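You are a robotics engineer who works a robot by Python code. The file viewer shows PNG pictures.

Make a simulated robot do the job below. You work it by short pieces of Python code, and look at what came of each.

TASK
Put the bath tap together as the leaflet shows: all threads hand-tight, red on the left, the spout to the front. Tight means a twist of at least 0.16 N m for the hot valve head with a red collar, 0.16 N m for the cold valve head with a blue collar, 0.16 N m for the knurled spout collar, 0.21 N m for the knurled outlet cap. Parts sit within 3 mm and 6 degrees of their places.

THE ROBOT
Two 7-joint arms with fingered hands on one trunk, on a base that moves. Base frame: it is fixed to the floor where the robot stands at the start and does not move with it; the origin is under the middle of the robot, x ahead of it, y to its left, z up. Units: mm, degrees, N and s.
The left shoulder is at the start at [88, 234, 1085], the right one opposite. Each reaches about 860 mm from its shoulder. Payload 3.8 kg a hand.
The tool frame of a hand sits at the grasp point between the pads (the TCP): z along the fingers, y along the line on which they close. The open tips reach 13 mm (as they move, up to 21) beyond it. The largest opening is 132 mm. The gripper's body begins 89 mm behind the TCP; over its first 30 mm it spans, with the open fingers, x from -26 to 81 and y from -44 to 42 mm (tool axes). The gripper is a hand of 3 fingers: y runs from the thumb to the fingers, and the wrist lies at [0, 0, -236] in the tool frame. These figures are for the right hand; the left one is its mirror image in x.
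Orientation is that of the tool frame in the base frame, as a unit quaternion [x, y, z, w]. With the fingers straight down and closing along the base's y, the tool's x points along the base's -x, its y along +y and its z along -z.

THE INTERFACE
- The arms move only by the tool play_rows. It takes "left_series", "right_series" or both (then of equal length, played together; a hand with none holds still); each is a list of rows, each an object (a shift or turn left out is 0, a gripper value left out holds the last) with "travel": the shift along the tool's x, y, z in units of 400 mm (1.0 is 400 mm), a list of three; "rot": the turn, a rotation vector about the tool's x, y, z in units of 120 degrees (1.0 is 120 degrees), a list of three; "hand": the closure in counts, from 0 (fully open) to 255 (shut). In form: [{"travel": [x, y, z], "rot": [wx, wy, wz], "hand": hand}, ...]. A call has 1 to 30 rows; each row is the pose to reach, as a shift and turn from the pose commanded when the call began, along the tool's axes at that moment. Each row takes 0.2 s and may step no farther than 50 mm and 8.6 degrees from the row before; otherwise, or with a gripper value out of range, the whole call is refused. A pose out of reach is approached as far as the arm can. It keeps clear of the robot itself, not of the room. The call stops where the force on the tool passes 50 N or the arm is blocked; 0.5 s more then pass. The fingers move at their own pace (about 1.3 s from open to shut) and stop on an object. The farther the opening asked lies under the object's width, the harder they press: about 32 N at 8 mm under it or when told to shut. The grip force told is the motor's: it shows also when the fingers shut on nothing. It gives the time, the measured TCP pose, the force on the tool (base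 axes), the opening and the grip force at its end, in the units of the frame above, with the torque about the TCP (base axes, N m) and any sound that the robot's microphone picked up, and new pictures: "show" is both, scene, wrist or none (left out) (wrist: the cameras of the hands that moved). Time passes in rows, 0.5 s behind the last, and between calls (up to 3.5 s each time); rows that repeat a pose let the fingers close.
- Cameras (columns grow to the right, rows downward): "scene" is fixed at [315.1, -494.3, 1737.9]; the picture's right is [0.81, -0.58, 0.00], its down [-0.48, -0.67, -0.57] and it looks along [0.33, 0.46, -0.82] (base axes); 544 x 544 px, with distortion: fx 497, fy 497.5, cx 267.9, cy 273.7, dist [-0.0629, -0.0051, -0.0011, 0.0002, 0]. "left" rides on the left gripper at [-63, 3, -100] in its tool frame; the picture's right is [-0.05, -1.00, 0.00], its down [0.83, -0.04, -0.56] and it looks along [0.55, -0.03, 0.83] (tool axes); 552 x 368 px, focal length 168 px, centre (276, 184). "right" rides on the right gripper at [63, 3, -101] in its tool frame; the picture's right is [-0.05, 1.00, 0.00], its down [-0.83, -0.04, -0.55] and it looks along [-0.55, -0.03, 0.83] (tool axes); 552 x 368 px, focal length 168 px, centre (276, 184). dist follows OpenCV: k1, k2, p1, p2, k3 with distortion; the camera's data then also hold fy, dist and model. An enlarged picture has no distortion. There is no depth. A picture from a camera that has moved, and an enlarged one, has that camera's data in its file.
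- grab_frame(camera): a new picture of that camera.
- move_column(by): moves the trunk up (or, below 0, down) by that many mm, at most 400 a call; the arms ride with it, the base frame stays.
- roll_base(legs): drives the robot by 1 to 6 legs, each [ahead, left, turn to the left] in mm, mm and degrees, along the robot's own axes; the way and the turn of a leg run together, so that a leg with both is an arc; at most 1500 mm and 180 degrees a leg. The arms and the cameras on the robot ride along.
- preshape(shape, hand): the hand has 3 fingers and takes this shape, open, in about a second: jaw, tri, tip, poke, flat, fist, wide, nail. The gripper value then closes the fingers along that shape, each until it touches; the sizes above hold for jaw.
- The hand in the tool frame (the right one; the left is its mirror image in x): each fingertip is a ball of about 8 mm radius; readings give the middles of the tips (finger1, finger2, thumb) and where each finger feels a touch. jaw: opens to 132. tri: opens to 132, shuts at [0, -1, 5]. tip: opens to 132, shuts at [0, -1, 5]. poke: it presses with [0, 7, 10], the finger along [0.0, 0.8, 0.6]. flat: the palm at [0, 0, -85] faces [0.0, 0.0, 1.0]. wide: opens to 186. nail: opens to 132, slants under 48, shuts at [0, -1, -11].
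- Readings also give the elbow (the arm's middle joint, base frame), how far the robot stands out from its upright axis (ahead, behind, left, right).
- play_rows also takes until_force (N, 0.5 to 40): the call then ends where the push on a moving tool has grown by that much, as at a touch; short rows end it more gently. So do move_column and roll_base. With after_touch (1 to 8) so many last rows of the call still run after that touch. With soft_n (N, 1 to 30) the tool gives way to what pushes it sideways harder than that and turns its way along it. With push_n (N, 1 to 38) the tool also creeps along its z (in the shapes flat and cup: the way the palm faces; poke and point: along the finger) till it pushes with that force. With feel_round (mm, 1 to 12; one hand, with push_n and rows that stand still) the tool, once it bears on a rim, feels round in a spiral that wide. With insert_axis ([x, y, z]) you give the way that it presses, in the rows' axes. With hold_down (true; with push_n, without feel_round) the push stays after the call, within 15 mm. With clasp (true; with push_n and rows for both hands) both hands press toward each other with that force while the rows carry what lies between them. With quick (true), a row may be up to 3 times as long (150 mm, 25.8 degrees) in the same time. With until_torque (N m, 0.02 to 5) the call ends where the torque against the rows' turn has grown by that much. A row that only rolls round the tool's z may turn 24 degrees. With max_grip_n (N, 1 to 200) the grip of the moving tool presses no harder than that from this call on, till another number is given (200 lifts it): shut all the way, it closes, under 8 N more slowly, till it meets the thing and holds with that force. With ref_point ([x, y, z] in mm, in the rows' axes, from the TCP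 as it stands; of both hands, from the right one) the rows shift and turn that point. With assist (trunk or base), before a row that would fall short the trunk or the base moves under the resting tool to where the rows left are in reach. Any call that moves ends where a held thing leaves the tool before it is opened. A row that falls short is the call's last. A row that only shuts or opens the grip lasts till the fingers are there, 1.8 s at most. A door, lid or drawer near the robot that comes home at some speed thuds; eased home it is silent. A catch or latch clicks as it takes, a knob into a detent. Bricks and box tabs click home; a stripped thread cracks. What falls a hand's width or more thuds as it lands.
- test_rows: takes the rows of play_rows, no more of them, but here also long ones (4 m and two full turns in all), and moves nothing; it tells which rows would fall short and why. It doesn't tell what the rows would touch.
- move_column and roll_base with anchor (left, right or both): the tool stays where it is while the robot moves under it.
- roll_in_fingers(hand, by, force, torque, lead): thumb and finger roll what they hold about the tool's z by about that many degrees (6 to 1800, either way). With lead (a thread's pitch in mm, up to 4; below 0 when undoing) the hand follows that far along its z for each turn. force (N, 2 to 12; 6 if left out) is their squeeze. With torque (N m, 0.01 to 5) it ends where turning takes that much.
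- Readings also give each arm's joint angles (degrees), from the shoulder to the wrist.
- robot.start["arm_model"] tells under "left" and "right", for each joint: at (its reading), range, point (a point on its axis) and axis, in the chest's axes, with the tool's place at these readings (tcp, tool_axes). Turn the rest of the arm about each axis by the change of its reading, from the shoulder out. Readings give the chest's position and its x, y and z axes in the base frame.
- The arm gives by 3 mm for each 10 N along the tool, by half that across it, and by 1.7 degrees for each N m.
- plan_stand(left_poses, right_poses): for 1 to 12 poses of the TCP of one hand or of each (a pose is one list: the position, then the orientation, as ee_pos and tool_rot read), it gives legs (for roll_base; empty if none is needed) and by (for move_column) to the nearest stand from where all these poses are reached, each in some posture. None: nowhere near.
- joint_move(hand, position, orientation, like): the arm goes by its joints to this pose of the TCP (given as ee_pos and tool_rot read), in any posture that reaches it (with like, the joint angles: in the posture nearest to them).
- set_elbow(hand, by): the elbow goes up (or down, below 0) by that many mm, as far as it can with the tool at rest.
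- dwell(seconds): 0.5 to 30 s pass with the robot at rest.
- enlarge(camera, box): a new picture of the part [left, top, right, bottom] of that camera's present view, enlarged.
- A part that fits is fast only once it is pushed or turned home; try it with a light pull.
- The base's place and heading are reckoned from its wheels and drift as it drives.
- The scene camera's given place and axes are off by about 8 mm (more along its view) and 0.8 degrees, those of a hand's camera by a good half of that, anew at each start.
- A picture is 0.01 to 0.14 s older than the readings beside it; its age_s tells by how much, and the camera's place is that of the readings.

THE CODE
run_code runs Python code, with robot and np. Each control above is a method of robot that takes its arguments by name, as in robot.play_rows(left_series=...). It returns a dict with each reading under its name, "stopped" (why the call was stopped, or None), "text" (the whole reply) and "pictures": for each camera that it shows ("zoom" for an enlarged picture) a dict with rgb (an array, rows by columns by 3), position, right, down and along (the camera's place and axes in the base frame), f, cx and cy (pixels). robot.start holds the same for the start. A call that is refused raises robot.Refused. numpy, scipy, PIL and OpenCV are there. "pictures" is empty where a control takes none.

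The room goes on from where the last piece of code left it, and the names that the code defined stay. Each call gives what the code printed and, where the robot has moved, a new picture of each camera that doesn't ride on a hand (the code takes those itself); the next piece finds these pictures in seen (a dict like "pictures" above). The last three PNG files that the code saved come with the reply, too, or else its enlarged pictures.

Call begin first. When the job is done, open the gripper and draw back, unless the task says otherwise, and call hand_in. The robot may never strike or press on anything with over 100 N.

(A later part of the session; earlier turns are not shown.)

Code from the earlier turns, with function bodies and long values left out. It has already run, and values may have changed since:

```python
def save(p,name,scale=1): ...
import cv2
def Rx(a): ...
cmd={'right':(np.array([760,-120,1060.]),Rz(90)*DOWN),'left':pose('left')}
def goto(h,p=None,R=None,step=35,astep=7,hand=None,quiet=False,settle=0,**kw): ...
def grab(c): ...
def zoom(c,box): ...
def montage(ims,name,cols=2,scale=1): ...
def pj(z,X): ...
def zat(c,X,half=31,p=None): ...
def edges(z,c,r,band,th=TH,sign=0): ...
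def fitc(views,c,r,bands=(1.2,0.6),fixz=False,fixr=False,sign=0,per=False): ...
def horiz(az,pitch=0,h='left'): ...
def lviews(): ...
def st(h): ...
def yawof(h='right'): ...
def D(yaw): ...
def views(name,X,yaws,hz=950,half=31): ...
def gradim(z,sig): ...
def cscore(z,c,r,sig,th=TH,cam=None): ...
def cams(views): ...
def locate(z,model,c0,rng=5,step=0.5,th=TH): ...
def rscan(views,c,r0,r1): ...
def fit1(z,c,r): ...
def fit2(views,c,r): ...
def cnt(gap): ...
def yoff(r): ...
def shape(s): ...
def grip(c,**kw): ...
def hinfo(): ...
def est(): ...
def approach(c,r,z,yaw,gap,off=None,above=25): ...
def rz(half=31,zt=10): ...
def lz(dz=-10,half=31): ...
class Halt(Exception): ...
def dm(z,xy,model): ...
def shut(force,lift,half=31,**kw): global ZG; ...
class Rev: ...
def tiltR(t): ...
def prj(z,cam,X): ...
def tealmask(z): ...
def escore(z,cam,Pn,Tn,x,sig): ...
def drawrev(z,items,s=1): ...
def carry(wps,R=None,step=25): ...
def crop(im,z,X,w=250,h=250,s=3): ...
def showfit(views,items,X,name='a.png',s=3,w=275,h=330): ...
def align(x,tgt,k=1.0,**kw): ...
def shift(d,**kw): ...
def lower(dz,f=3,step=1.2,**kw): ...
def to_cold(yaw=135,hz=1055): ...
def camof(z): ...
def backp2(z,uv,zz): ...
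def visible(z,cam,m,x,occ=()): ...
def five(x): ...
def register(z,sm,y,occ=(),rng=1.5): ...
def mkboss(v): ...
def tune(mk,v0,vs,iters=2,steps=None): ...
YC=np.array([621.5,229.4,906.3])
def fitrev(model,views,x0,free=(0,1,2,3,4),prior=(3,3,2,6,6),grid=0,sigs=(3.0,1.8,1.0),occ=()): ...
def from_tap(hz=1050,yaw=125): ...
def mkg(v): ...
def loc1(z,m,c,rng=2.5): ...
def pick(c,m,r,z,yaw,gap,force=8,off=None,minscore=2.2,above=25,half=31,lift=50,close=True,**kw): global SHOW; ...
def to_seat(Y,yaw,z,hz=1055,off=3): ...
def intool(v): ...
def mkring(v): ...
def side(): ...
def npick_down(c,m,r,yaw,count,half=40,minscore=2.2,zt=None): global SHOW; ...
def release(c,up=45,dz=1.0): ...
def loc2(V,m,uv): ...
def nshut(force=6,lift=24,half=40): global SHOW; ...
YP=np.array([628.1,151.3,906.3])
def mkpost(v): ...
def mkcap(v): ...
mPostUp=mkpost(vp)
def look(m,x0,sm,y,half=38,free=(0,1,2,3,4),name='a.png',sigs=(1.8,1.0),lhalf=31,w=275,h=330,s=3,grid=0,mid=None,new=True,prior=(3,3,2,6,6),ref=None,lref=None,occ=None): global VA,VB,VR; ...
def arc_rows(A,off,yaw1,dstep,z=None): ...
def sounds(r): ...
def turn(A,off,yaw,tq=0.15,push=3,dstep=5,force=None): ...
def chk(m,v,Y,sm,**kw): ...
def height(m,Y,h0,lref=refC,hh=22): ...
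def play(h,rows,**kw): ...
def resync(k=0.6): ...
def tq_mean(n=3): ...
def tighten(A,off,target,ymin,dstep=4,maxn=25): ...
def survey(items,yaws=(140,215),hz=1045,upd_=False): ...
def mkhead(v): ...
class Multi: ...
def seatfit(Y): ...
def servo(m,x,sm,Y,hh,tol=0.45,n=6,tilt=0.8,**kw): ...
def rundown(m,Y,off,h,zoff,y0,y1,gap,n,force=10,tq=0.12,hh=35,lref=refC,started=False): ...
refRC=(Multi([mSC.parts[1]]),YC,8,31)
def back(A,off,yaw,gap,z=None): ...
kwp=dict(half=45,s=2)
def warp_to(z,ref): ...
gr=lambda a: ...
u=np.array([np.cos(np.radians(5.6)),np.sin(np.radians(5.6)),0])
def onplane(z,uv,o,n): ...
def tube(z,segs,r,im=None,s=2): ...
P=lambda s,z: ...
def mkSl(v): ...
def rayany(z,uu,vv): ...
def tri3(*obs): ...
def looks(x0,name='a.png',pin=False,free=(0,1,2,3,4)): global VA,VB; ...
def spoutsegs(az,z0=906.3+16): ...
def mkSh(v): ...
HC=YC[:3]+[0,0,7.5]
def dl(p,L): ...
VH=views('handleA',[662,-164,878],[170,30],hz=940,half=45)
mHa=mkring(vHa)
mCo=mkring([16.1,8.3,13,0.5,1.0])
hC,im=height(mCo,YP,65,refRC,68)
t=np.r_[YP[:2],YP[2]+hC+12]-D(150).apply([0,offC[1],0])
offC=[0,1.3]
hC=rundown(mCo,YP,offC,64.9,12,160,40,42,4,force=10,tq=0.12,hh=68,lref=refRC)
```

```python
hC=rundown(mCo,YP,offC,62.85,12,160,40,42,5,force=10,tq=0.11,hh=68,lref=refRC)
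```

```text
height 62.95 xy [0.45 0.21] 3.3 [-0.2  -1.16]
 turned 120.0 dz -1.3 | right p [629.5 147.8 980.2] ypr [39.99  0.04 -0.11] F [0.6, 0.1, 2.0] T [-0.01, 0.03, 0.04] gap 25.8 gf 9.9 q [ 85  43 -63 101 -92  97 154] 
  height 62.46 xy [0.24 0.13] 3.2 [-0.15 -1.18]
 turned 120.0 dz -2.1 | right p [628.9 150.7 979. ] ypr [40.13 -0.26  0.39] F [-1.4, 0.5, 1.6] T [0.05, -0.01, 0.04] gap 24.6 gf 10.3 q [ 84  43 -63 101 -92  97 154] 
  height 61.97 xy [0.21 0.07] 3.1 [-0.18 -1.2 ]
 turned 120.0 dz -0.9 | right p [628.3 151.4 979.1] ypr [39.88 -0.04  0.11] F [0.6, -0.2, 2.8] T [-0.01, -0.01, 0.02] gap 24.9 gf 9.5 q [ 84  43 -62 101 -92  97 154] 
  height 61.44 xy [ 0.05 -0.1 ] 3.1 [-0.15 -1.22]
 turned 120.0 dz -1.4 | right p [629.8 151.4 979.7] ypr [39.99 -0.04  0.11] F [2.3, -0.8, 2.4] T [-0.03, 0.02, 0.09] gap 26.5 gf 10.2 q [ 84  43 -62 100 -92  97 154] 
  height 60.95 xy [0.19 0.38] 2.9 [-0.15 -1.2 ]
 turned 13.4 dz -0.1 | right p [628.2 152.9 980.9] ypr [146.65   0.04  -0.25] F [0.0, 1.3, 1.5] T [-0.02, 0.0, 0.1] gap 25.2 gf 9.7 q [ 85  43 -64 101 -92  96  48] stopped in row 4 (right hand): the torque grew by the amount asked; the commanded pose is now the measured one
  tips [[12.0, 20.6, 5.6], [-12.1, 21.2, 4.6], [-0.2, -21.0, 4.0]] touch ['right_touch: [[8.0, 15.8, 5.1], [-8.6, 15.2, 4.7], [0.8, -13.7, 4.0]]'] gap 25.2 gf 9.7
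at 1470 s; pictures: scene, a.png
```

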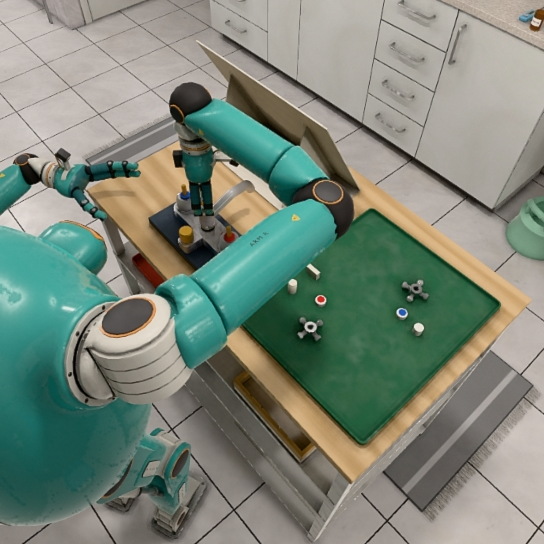

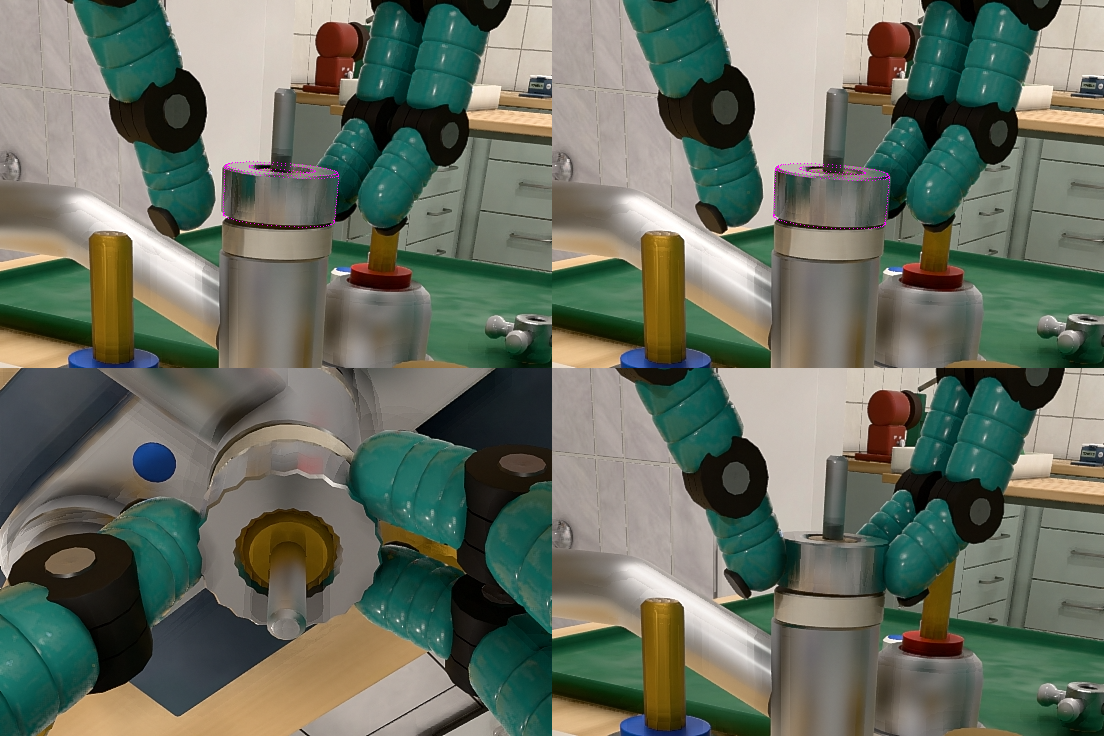

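```python
back(YP,offC,160,42,z=YP[2]+61+11)
print('zero',tq_mean())
grip(255,max_grip_n=20);st('right');hinfo()
ok=tighten(YP,offC,0.26,60,dstep=4);hinfo()
g=grab('right');z1=zat('right',YP[:3]+u*45+[0,0,50],110,g)
montage([tube(z1,spoutsegs(4.8),10.7),cv2.resize(zat('left',YP[:3]+u*30+[0,0,50],45)['rgb'],None,fx=2,fy=2)],'a.png',1)
```

```text
zero 0.01
right p [628.5 154.1 976.9] ypr [159.61  -0.09   0.13] F [0.6, 2.1, -0.2] T [-0.02, 0.0, 0.05] gap 24.1 gf 14.4 q [ 85  43 -64 100 -92  96  34] 
  tips [[12.2, 19.0, 4.9], [-11.6, 18.3, 4.1], [0.0, -21.2, 4.0]] touch ['right_touch: [[8.2, 14.4, 3.9], [-7.5, 14.9, 4.7], [0.2, -15.4, 3.8]]'] gap 24.1 gf 14.4
156 0.17 [1.1, 0.8, 1.0] ; 152 0.22 [1.0, 0.1, 0.0] ; 148 0.25 [0.8, -0.1, 0.0] ; 144 0.297 [0.0, 0.5, -0.4] ; 
TIGHT 0.297
  tips [[12.5, 18.2, 4.7], [-11.6, 18.3, 4.1], [0.2, -19.6, 4.1]] touch ['right_touch: [[8.1, 15.1, 5.6], [-8.8, 14.8, 3.7], [1.7, -14.0, 4.4]]'] gap 23.0 gf 19.8
at 1488 s; pictures: scene, a.png
```

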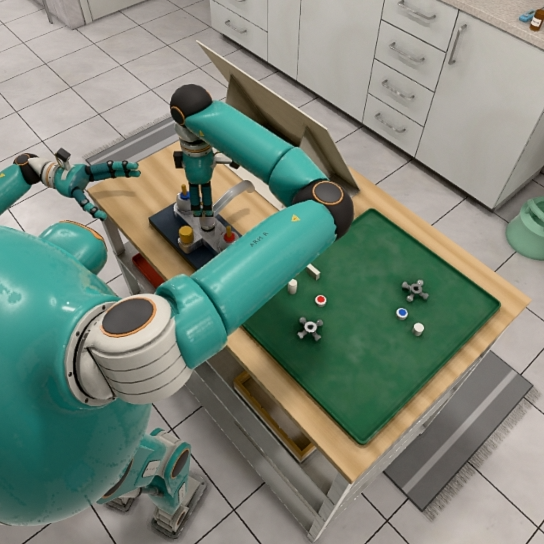

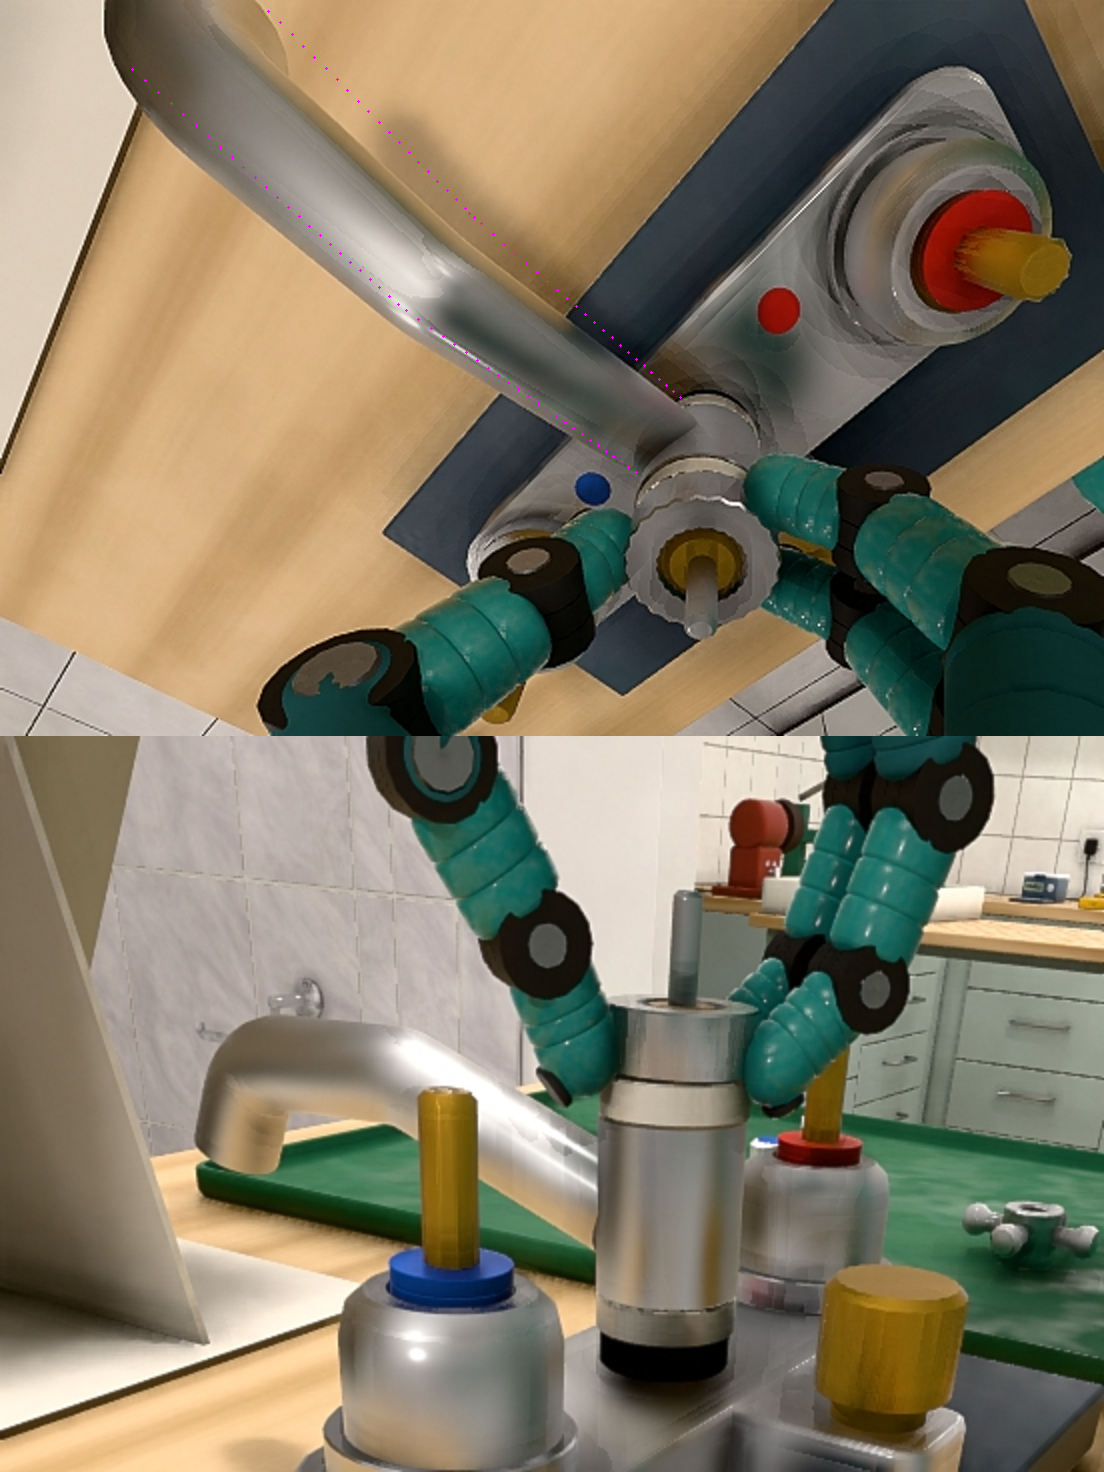

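```python
grip(cnt(42));play('right',[{'hand':cnt(42)}]);hinfo()
shift([0,0,45],until_force=4)
goto('right',[650,153,1030],D(184.8),settle=2)
def spout_az(z,az0=4.8):
    # silhouette midpoints of the level part of the arm, against the post and the hot-cold line
    im=cv2.GaussianBlur(z['rgb'].astype(np.float32),(0,0),0.8);out=[]
    uu=np.array([np.cos(np.radians(az0)),np.sin(np.radians(az0)),0]);ww=np.array([-uu[1],uu[0],0])
    for s in (85,92,99,106,112):
        ts=np.arange(-30,30,0.1);Pn=np.r_[YP[:2],YP[2]+49]+uu*s+ts[:,None]*ww;q=pj(z,Pn).astype(np.float32)
        v=cv2.remap(im,q[:,0][None],q[:,1][None],cv2.INTER_LINEAR)[0];gd=np.linalg.norm(v[4:]-v[:-4],axis=1);tt=ts[2:-2]
        k=int(round(21.8/0.1));sc=[(min(gd[i],40)+min(gd[i+d],40),i,d) for d in range(k-12,k+13) for i in range(len(gd)-d)]
        _,i,d=max(sc);out.append((s,round((tt[i]+tt[i+d])/2,1),round(tt[i+d]-tt[i],1)))
    return out
g=grab('right');z1=zat('right',YP[:3]+u*55+[0,0,40],95,g)
print(spout_az(z1))
save({'rgb':tube(z1,spoutsegs(4.8),10.7)},'a.png')
```

```text
tips [[11.8, 31.0, 5.1], [-11.9, 29.3, 4.4], [-0.3, -31.2, 4.3]] touch [] gap 44.2 gf 0.1
right p [ 649.4  152.6 1028.4] ypr [-175.41   -0.23   -0.01] F [0.7, 0.0, -0.3] T [-0.01, -0.01, -0.03] gap 44.4 gf 0.0 q [ 89  44 -60  95 -88 101   5] 
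[(85, np.float64(1.3), np.float64(20.6)), (92, np.float64(4.1), np.float64(21.1)), (99, np.float64(4.4), np.float64(21.0)), (106, np.float64(4.7), np.float64(20.9)), (112, np.float64(4.9), np.float64(21.0))]
at 1494 s; pictures: scene, a.png
```

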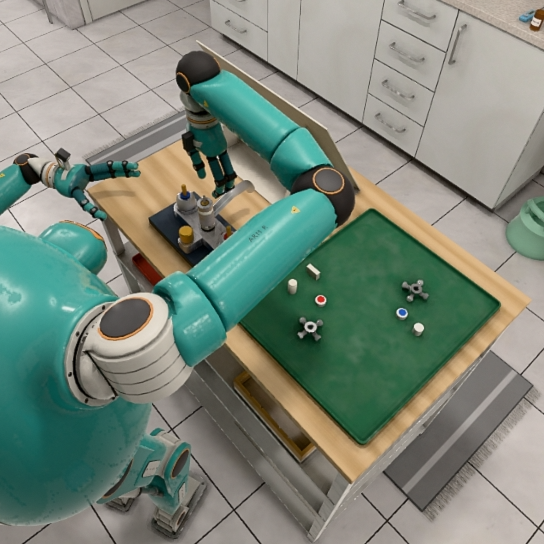

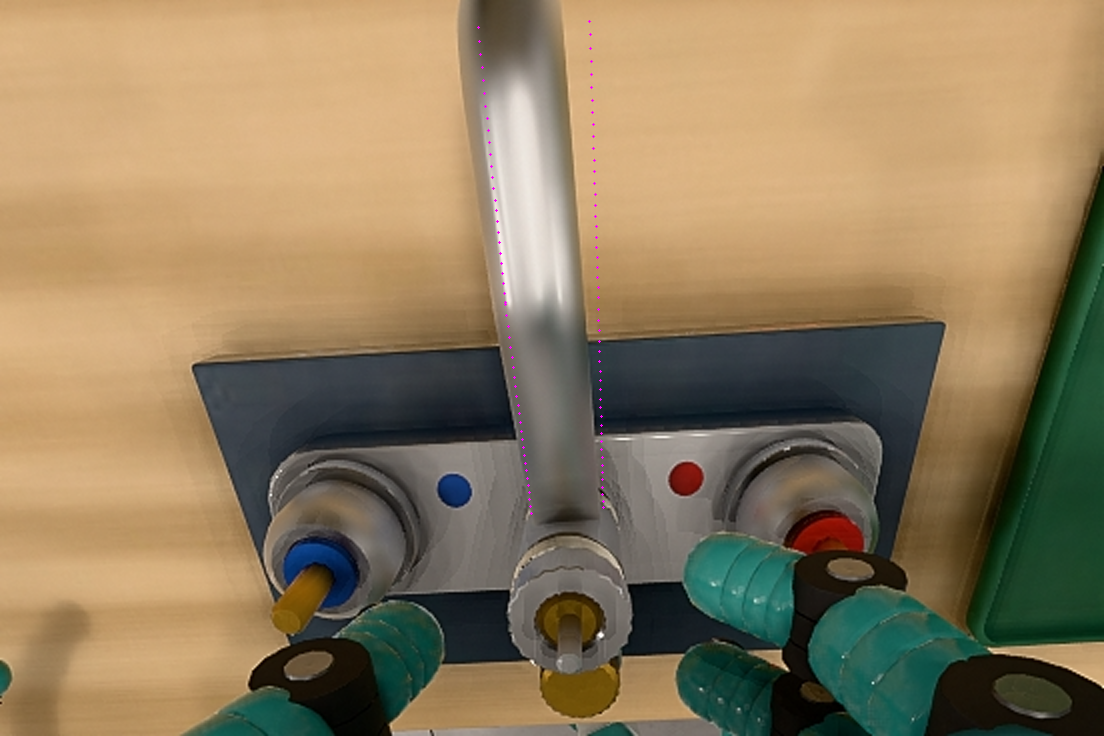

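```python
uT=np.array([np.cos(np.radians(4.8)),np.sin(np.radians(4.8)),0]);wT=np.array([-uT[1],uT[0],0])
Tn=np.r_[YP[:2],YP[2]+49+4.7]+uT*90-0.3*wT
goto('right',Tn+[0,0,45],D(184.8),quiet=True);goto('right',Tn,D(184.8),step=6,settle=2,until_force=3);hinfo()
for c in (cnt(30),cnt(24),cnt(19)):
    grip(c,max_grip_n=5);play('right',[{'hand':c}]*2);st('right');hinfo()
g=grab('right');z1=zoom('right',[141,0,411,180])
save({'rgb':tube(z1,spoutsegs(4.8),10.7)},'a.png')
```

```text
right p [718.4 158.2 958.7] ypr [-175.41    0.22    0.24] F [0.0, -0.8, 0.3] T [0.03, 0.02, 0.0] gap 44.4 gf 0.1 q [ 85  42 -65  82 -95  94  -8] 
  tips [[11.8, 31.0, 5.1], [-11.9, 29.3, 4.4], [-0.3, -31.2, 4.3]] touch [] gap 44.4 gf 0.1
right p [718.6 158.1 958.7] ypr [-175.41    0.22    0.24] F [0.4, -0.3, -1.0] T [0.05, -0.04, -0.02] gap 30.6 gf 0.0 q [ 85  42 -65  82 -95  94  -8] 
  tips [[12.2, 24.2, 5.2], [-12.2, 22.5, 5.0], [0.2, -24.9, 5.6]] touch [] gap 30.6 gf 0.0
right p [718.6 158.2 958.6] ypr [-175.41    0.22    0.24] F [0.0, -1.4, -0.2] T [0.0, -0.01, 0.0] gap 25.2 gf 0.1 q [ 85  42 -65  82 -95  94  -8] 
  tips [[11.5, 20.8, 5.0], [-12.0, 20.3, 4.9], [-0.2, -21.7, 3.5]] touch [] gap 25.2 gf 0.1
right p [718.6 158.1 958.6] ypr [-175.41    0.22    0.24] F [0.6, -0.1, 0.6] T [-0.03, -0.03, -0.04] gap 21.4 gf 5.2 q [ 85  42 -65  82 -95  94  -8] 
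  tips [[12.1, 19.0, 4.7], [-12.0, 16.5, 4.3], [-0.1, -18.1, 4.1]] touch ['right_touch: [-, [-10.8, 9.8, 3.2], [0.1, -10.2, 1.3]]'] gap 21.4 gf 5.2
at 1503 s; pictures: scene, a.png
```

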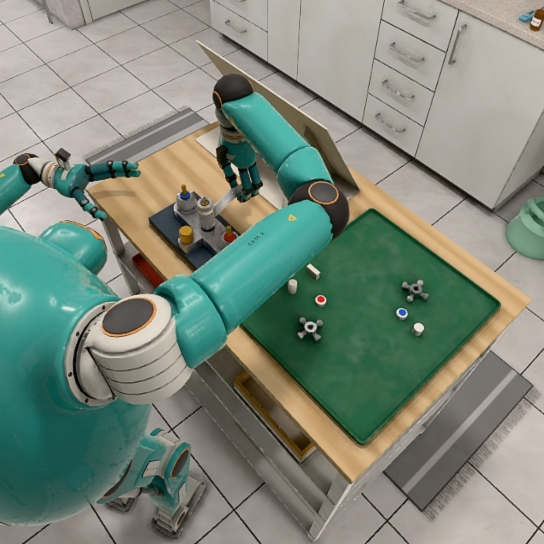

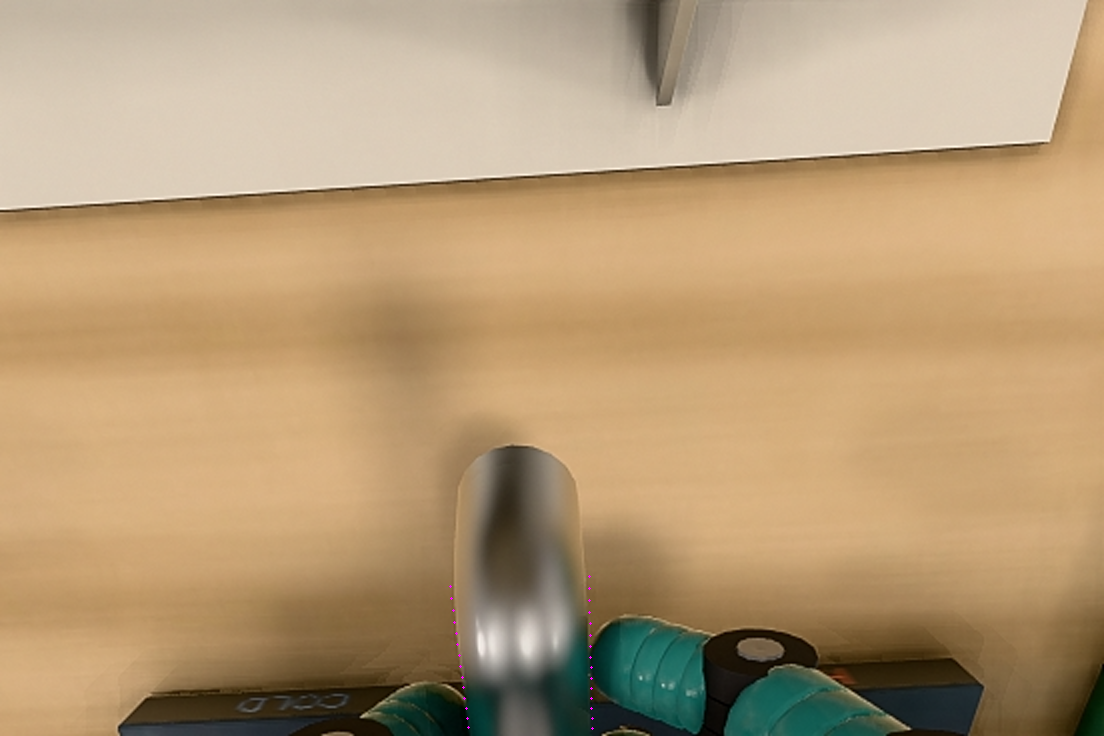

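```python
grip(cnt(36));play('right',[{'hand':cnt(36)}]);hinfo()
shift([0,0,45],until_force=4);goto('right',[650,153,1030],D(184.8),settle=2,quiet=True)
g=grab('right');z1=zat('right',YP[:3]+u*55+[0,0,40],95,g);print(spout_az(z1))
from_tap(1050,134.3)
for z in VH: z['dcam']=np.zeros(3)
HA=loc2(VH,mHa,(283,205))
goto('right',[660,-165,950],D(134.3),quiet=True)
pick(HA,mHa,11.8,884,134.3,47,off=-5.3,close=False,half=45)
zz=rz(50,5);save(zz,'b.png',2);save(lz(-5,20),'c.png',1.5)
```

```text
tips [[12.7, 26.6, 5.6], [-11.8, 27.1, 5.3], [-0.3, -28.5, 4.0]] touch [] gap 37.7 gf 0.1
[(85, np.float64(-2.4), np.float64(22.0)), (92, np.float64(0.8), np.float64(21.0)), (99, np.float64(1.1), np.float64(21.1)), (106, np.float64(1.1), np.float64(20.9)), (112, np.float64(1.1), np.float64(20.9))]
[(array([ 659.71, -164.91]), 4.2), (array([ 660.02, -164.5 ]), 4.7)]
 hover [0.35 0.53] 3.8
 down [ 0.21 -0.22] 3.7 in tool [-0.6  -5.21 18.48]
at 1517 s; pictures: scene, a.png, b.png, c.png
```

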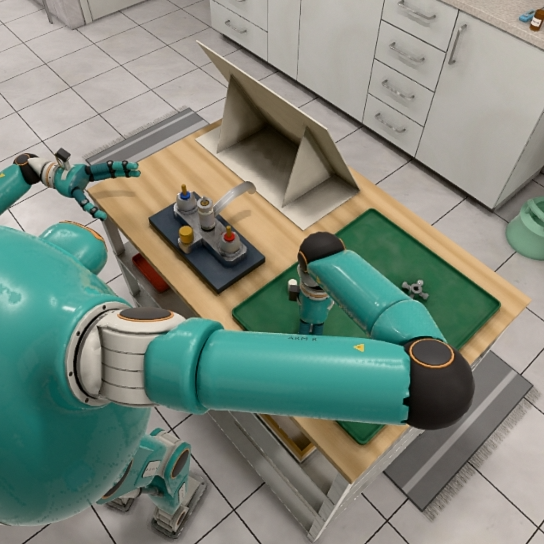

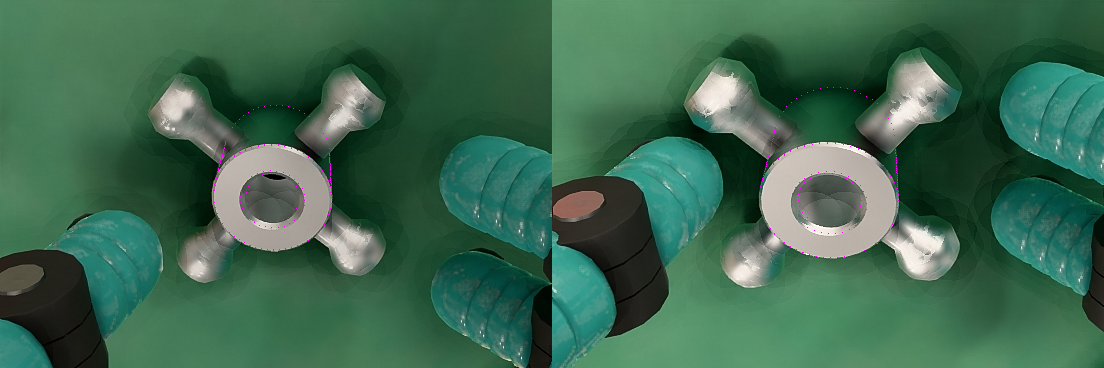

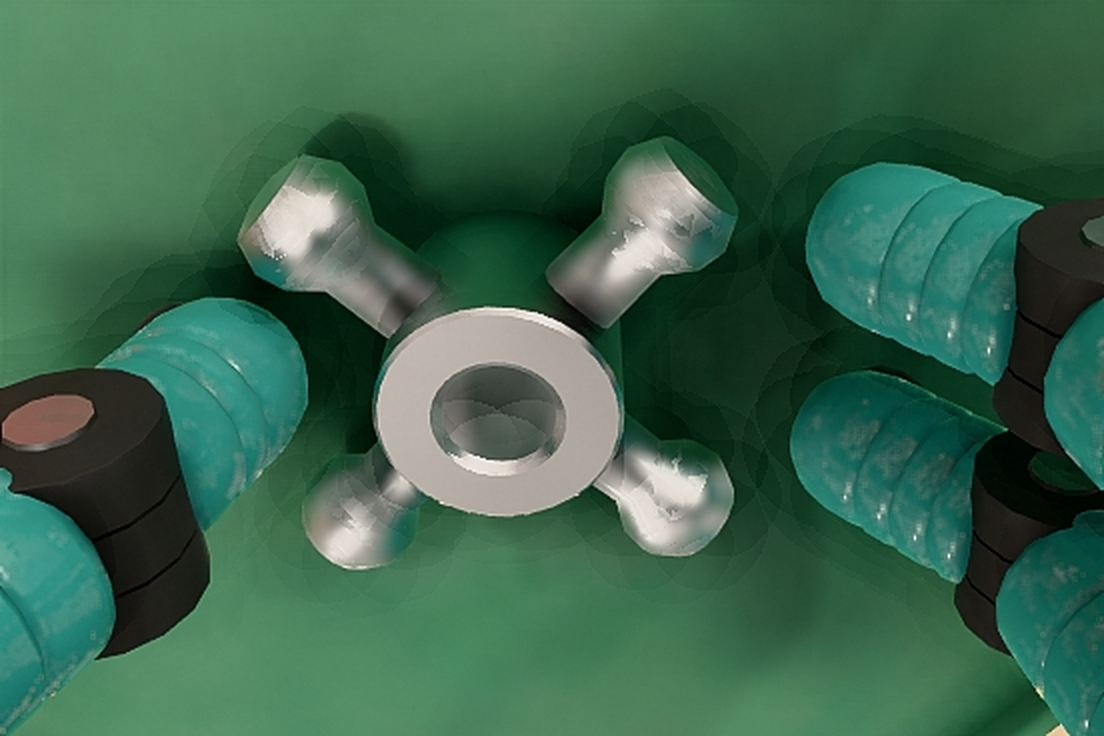

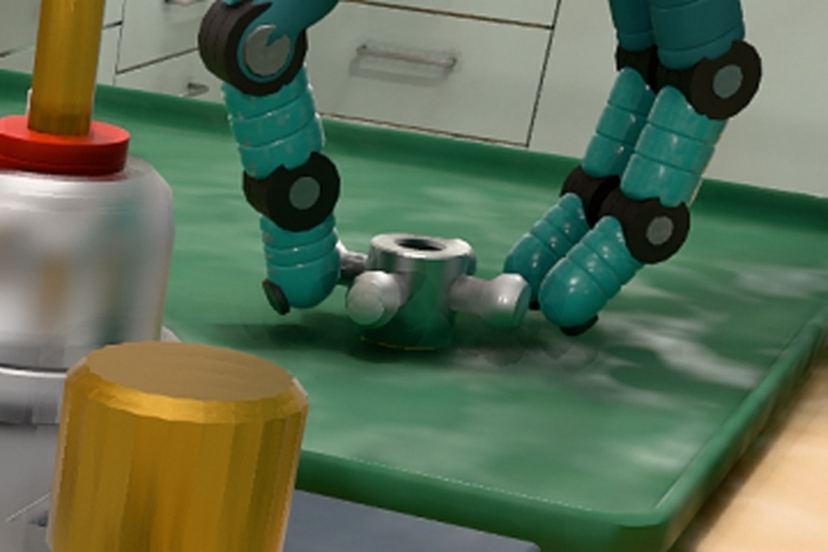

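```python
SHOW=[];shut(7,40,50)
```

```text
right p [ 656.6 -168.5  882.8] ypr [133.95  -0.04  -0.11] F [0.6, 0.3, 0.5] T [0.02, -0.02, 0.0] gap 30.4 gf 7.4 q [ 54  99 -66 130 -95  67  34] 
  tips [[12.4, 22.9, 5.3], [-12.6, 22.3, 5.3], [0.2, -24.0, 4.3]] touch ['right_touch: [[12.5, 17.5, 5.8], [-13.5, 17.3, 5.9], [-1.4, -17.0, 4.4]]'] gap 30.4 gf 7.4
  tips [[12.4, 22.9, 5.3], [-12.6, 22.3, 5.3], [0.2, -24.0, 4.3]] touch ['right_touch: [[12.8, 17.1, 6.0], [-14.4, 17.0, 6.3], [-0.6, -17.5, 4.6]]'] gap 30.4 gf 6.7
at 1520 s; pictures: scene, a.png
```

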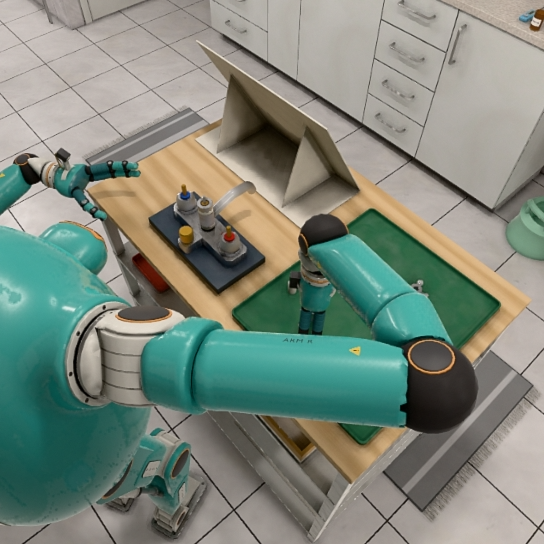

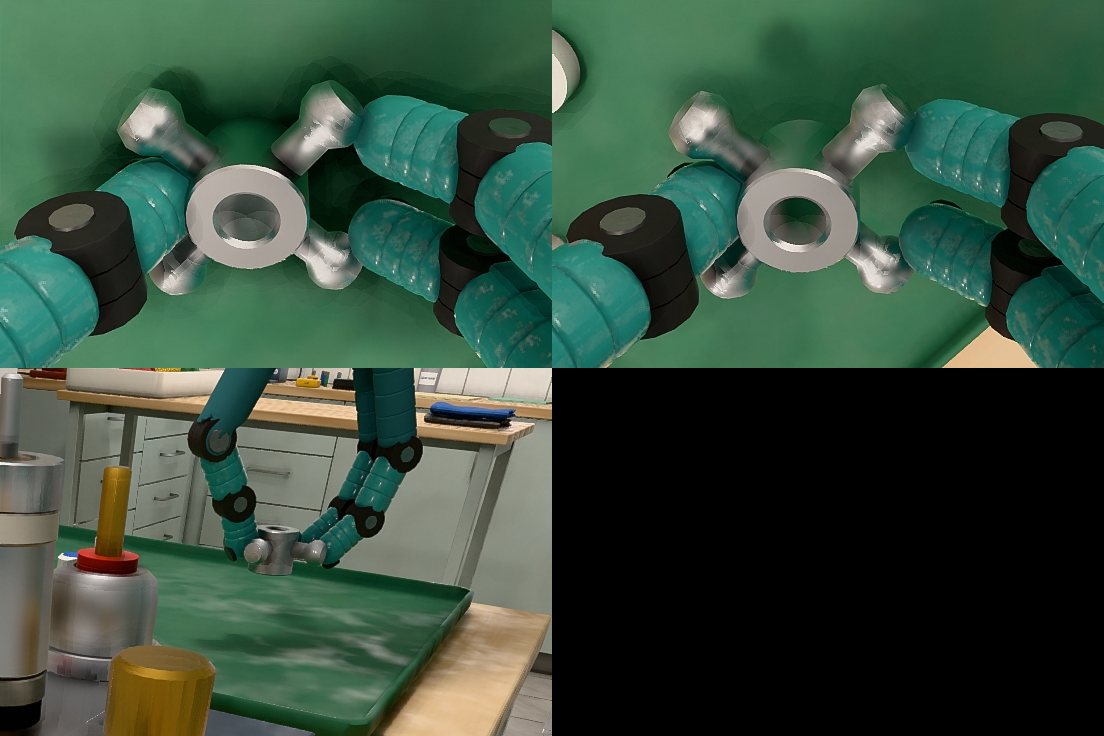

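```python
mTop=Rev([(0,20.6),(16,20.2),(21.5,18.5),(25.6,15.55),(25.61,11),(30.2,11),(30.21,4.8),(56.8,4.8),(57.8,3.8)],circles=[(25.6,15.55),(30.2,11),(57.8,3.8)])
mHa=mkring([11.8,5.4,22,0.5,1.0])
to_seat(YC,139.8,998,off=-5.3)
kwH=dict(half=48,lhalf=40,s=2)
x=look(mHa,intool([-0.3,-5.3,18.5]),mTop,HC,**kwH)
```

```text
right p [617.9 223.8 998.9] ypr [139.76  -0.11   0.04] F [-0.7, 0.3, -1.0] T [0.01, -0.05, -0.05] gap 30.2 gf 7.2 q [ 93  32 -68  85 -89  94  52] 
  tips [[11.9, 23.6, 4.4], [-12.4, 22.2, 5.1], [0.9, -24.0, 4.1]] touch ['right_touch: [[13.1, 17.2, 6.1], [-13.7, 16.8, 6.3], [-0.2, -18.6, 4.9]]'] gap 30.2 gf 7.2
part [621.52 228.75 977.64  -0.67  -0.9 ] [2.6, 3.0] in tool [-1.   -5.81 20.16] | reg [([0.15, 0.97], 2.7), ([0.07, -1.44], 4.0)] | d [ 0.02 -0.65 63.84]
at 1530 s; pictures: scene, a.png
```

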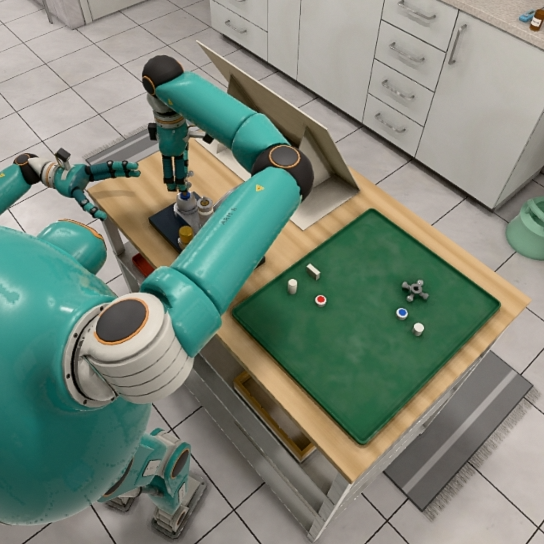

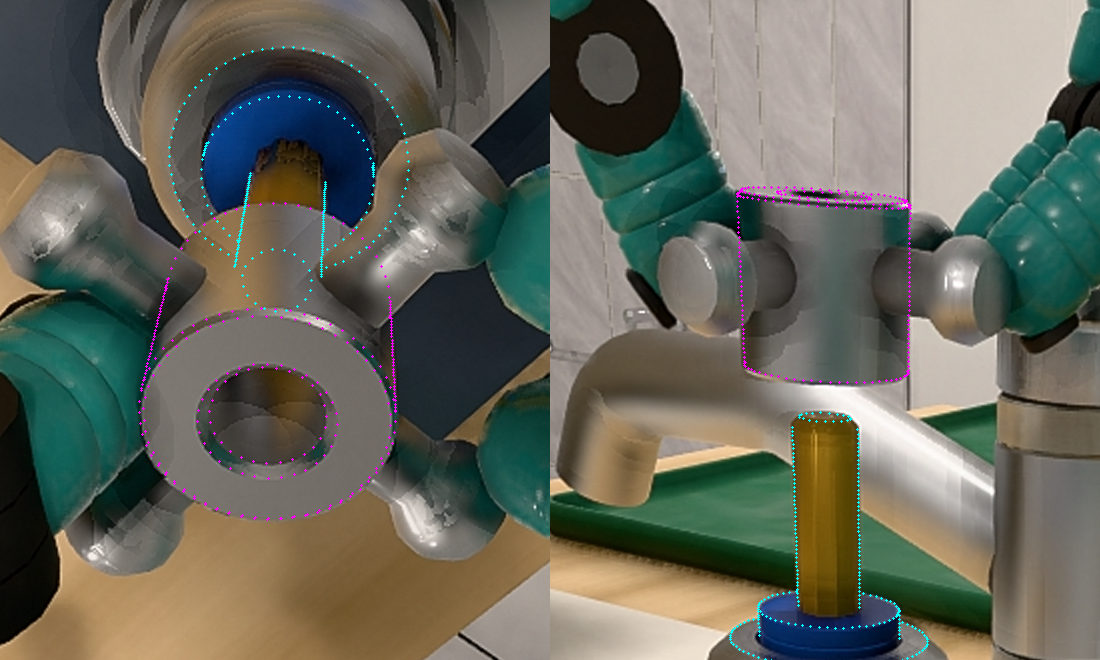

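```python
x=servo(mHa,x,mTop,HC,61,tol=0.5,n=4,tilt=0.6,**kwH)
if np.linalg.norm(x[:2]-HC[:2])<0.7:
    r=lower(14,2.5,step=1.0);sounds(r)
    x=look(mHa,intool([-0.8,-5.6,19.8]),mTop,HC,**kwH)
```

```text
part [621.24 228.87 975.19  -0.16   0.33] [2.5, 2.7] in tool [-1.62 -5.65 20.34] | reg [([-0.94, 1.35], 2.7), ([0.07, -1.41], 4.1)] | d [-0.26 -0.53 61.39]
part [621.73 230.45 974.3    0.49  -1.67] [2.3, 2.9] in tool [-1.55 -6.54 20.99] | reg [([-0.72, 1.33], 2.6), ([0.09, -1.43], 4.0)] | d [ 0.23  1.05 60.5 ]
part [620.44 229.73 974.83  -0.39  -0.97] [2.3, 2.9] in tool [-1.45 -6.07 20.84] | reg [([-0.23, 0.08], 2.9), ([0.07, -1.44], 3.9)] | d [-1.06  0.33 61.03]
part [622.18 229.55 974.4    0.01  -2.2 ] [2.5, 2.9] in tool [-0.94 -5.74 20.4 ] | reg [([0.22, 0.89], 2.7), ([0.06, -1.45], 4.0)] | d [ 0.68  0.15 60.6 ]
right p [618.8 225.5 981.8] ypr [139.76  -0.11   0.04] F [-0.8, 0.7, -0.8] T [-0.05, -0.03, 0.02] gap 29.4 gf 6.5 q [ 92  32 -69  85 -90  93  52] 
 went down 13.6
  tips [[11.8, 24.6, 5.3], [-12.4, 22.2, 5.1], [-0.7, -22.9, 3.7]] touch ['right_touch: [[14.0, 17.6, 5.5], [-14.4, 17.1, 8.4], [-0.8, -16.9, 3.5]]'] gap 29.4 gf 6.5
part [622.2  228.97 960.77  -0.78  -2.98] [2.7, 2.9] in tool [-0.8  -5.7  20.76] | reg [([-0.31, 1.18], 2.2), ([0.02, -1.48], 3.5)] | d [ 0.7  -0.43 46.97]
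at 1536 s; pictures: scene, a.png
```

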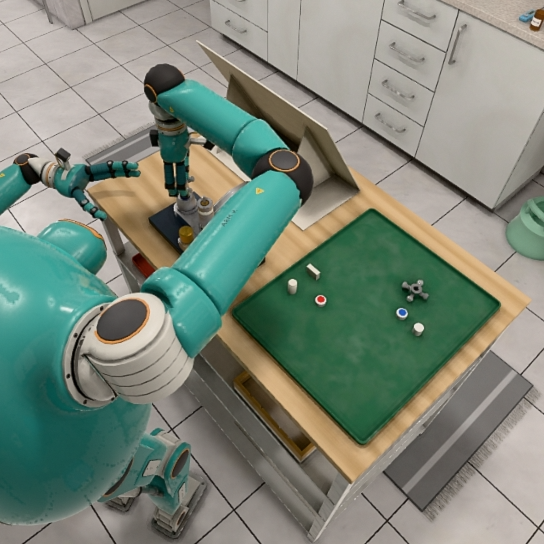

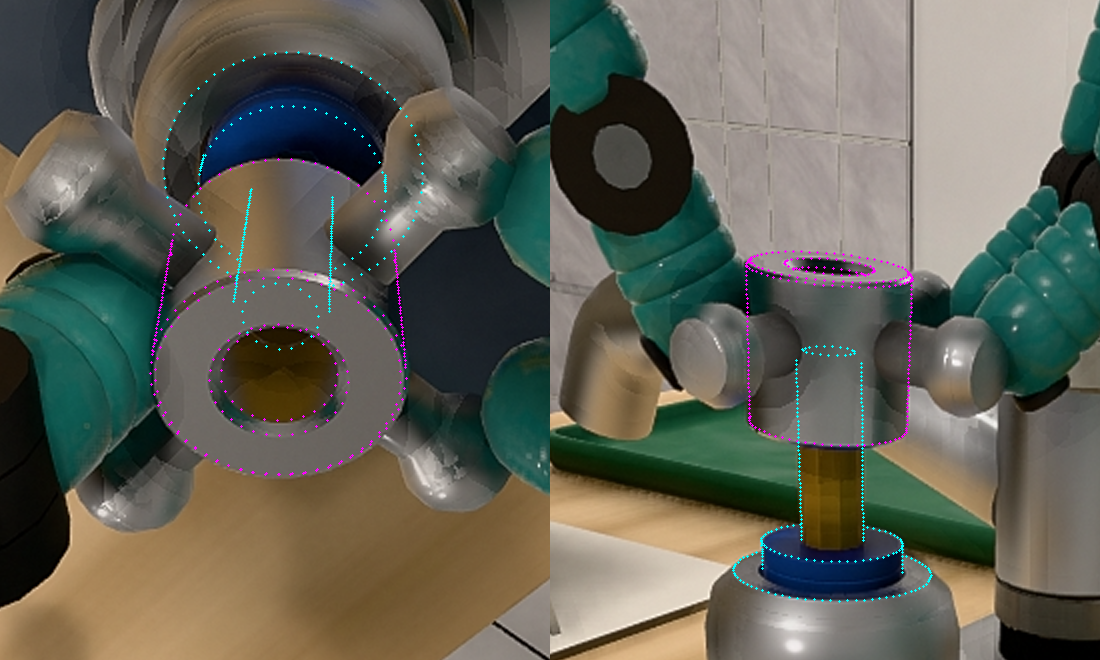

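```python
align(x,x[:3]+[-0.3,0.2,-1],0.5,until_force=4)
r=lower(20,3,step=1.0);sounds(r)
x=look(mHa,np.r_[HC[:2],HC[2]+30.2+max(0,cmd['right'][0][2]-20.7-HC[2]-30.2)],mTop,HC,**kwH)
```

```text
right p [618.8 224.6 969.9] ypr [139.86  -1.73   0.27] F [0.7, 0.9, -0.6] T [-0.01, -0.01, -0.01] gap 29.5 gf 7.2 q [ 90  32 -69  85 -91  91  51] stopped in row 19 (right hand): the force on the tool changed by as much as was asked; the commanded pose now 
 went down 10.6
  tips [[12.1, 23.1, 4.7], [-12.4, 22.2, 5.1], [-0.7, -22.9, 3.7]] touch ['right_touch: [[13.8, 18.1, 5.9], [-14.3, 17.0, 8.8], [-0.5, -17.0, 4.0]]'] gap 29.5 gf 7.2
part [622.33 229.15 947.82   0.93  -2.2 ] [2.8, 2.8] in tool [-1.02 -6.28 21.13] | reg [([-0.42, 1.47], 2.3), ([0.06, -1.54], 3.3)] | d [ 0.83 -0.25 34.02]
at 1541 s; pictures: scene, a.png
```

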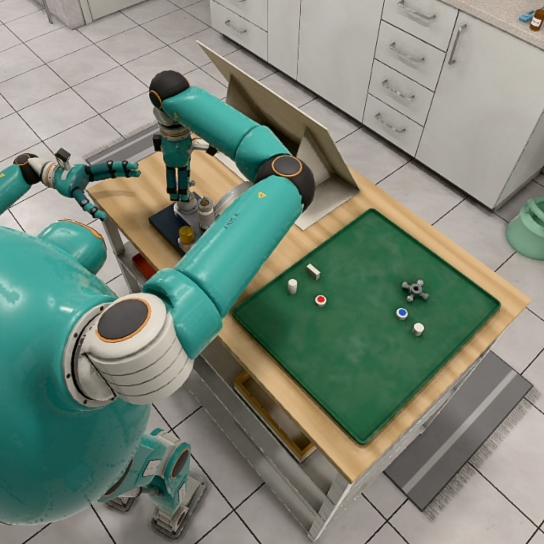

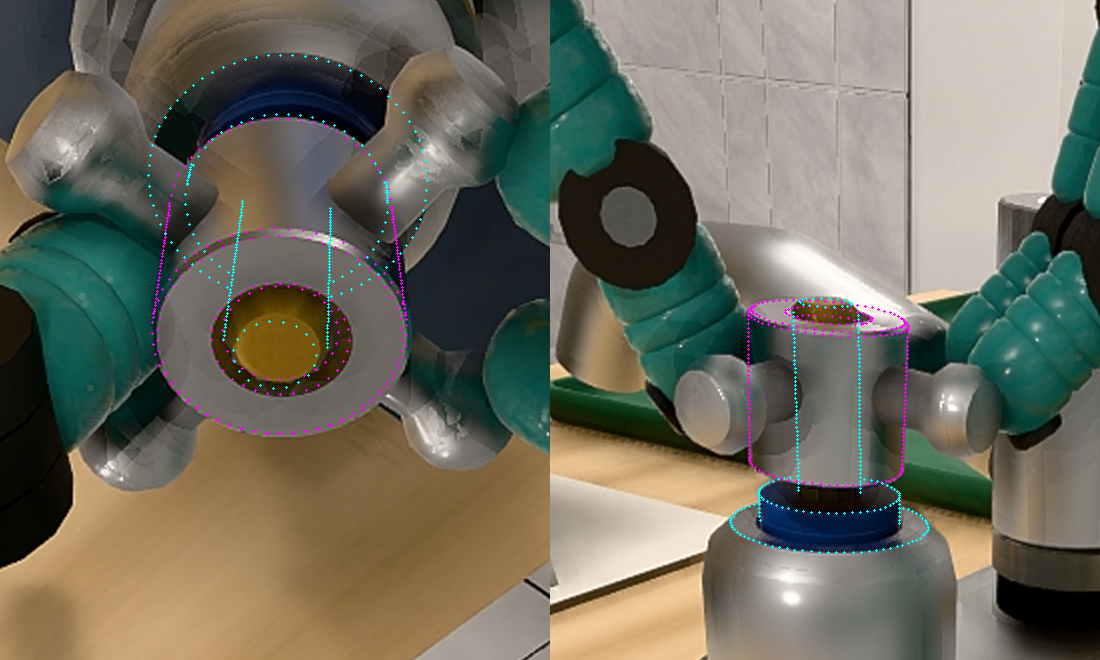

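```python
r=play('right',[{}]*12,push_n=4);st('right');hinfo();sounds(r);print(r['text'].split('\n')[-1])
x=look(mHa,np.r_[HC[:2],HC[2]+30.5],mTop,HC,**kwH)
```

```text
right p [619.2 224.1 964.2] ypr [139.76  -1.26   0.22] F [0.9, -0.5, 4.2] T [-0.02, -0.01, -0.01] gap 29.5 gf 6.7 q [ 90  31 -70  85 -91  91  51] 
  tips [[12.1, 23.1, 4.7], [-12.4, 22.2, 5.1], [-0.7, -22.9, 3.7]] touch ['right_touch: [[14.4, 19.0, 5.8], [-13.9, 16.9, 7.1], [-0.8, -17.9, 4.2]]'] gap 29.5 gf 6.7
stops so far: 1
part [622.03 229.2  943.9    0.35  -1.31] [2.9, 2.9] in tool [-0.55 -5.57 19.99] | reg [([-0.06, 0.39], 2.2), ([0.22, -1.43], 4.1)] | d [ 0.53 -0.2  30.1 ]
at 1544 s; pictures: scene, a.png
```

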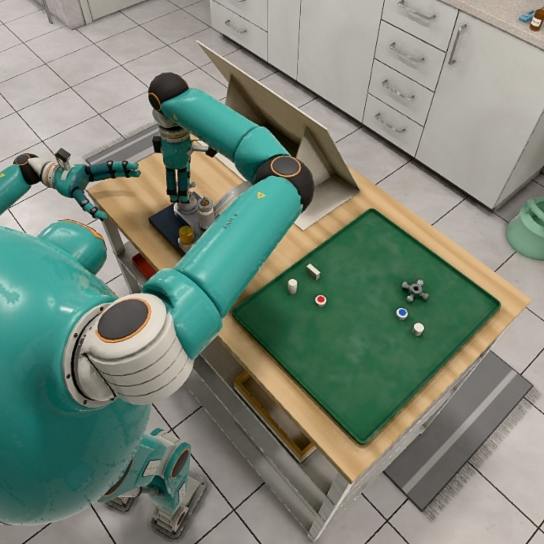

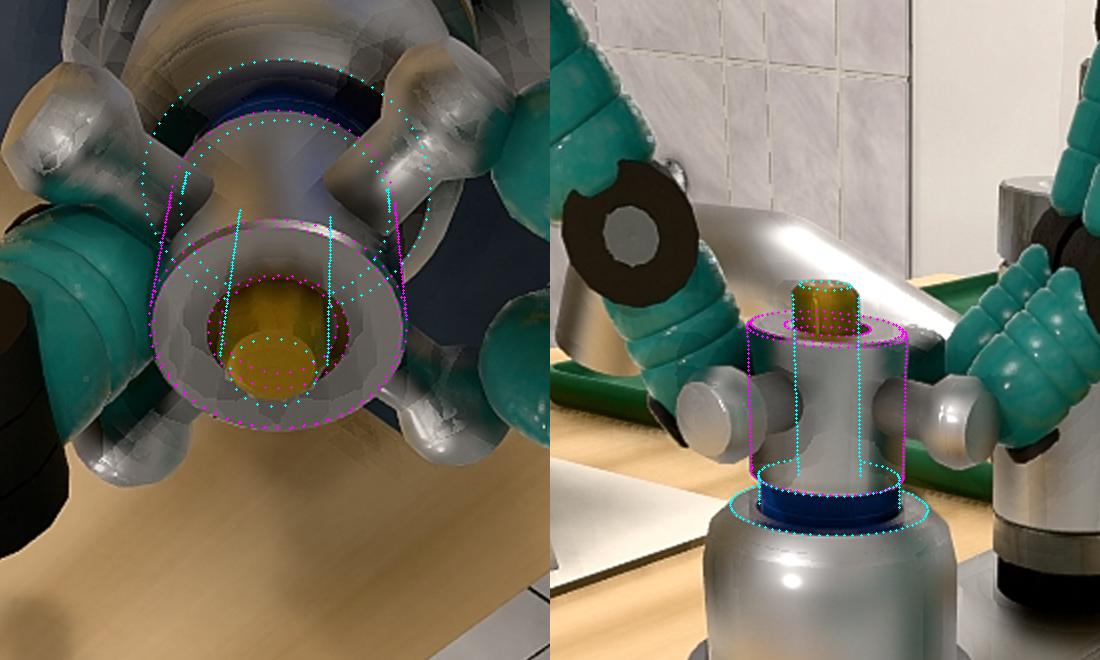

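```python
release(cnt(45),up=50,dz=1.0)
ZH=zat('right',YC[:3]+[0,0,55],50)
from_tap(1050,125);grip(cnt(70))
VH2=views('handleB',[890,-222,878],[160,20],hz=940,half=45);st('right')
montage(VH2+[ZH,zat('left',YC[:3]+[0,0,45],40)],'a.png',2)
```

```text
tips [[12.3, 31.3, 4.2], [-12.3, 31.2, 6.4], [-0.4, -32.7, 3.7]] touch [] gap 46.0 gf 0.0
NOTE cmd-meas [-0.4 -1.1  7.5] stops so far: 1
right p [ 890.4 -222.3  938.8] ypr [20.04 -0.23 -0.04] F [-0.8, 0.7, -0.8] T [0.0, -0.03, -0.02] gap 73.8 gf 0.1 q [ 67  81 -65  70 -84  83 104]
at 1561 s; pictures: scene, a.png
```

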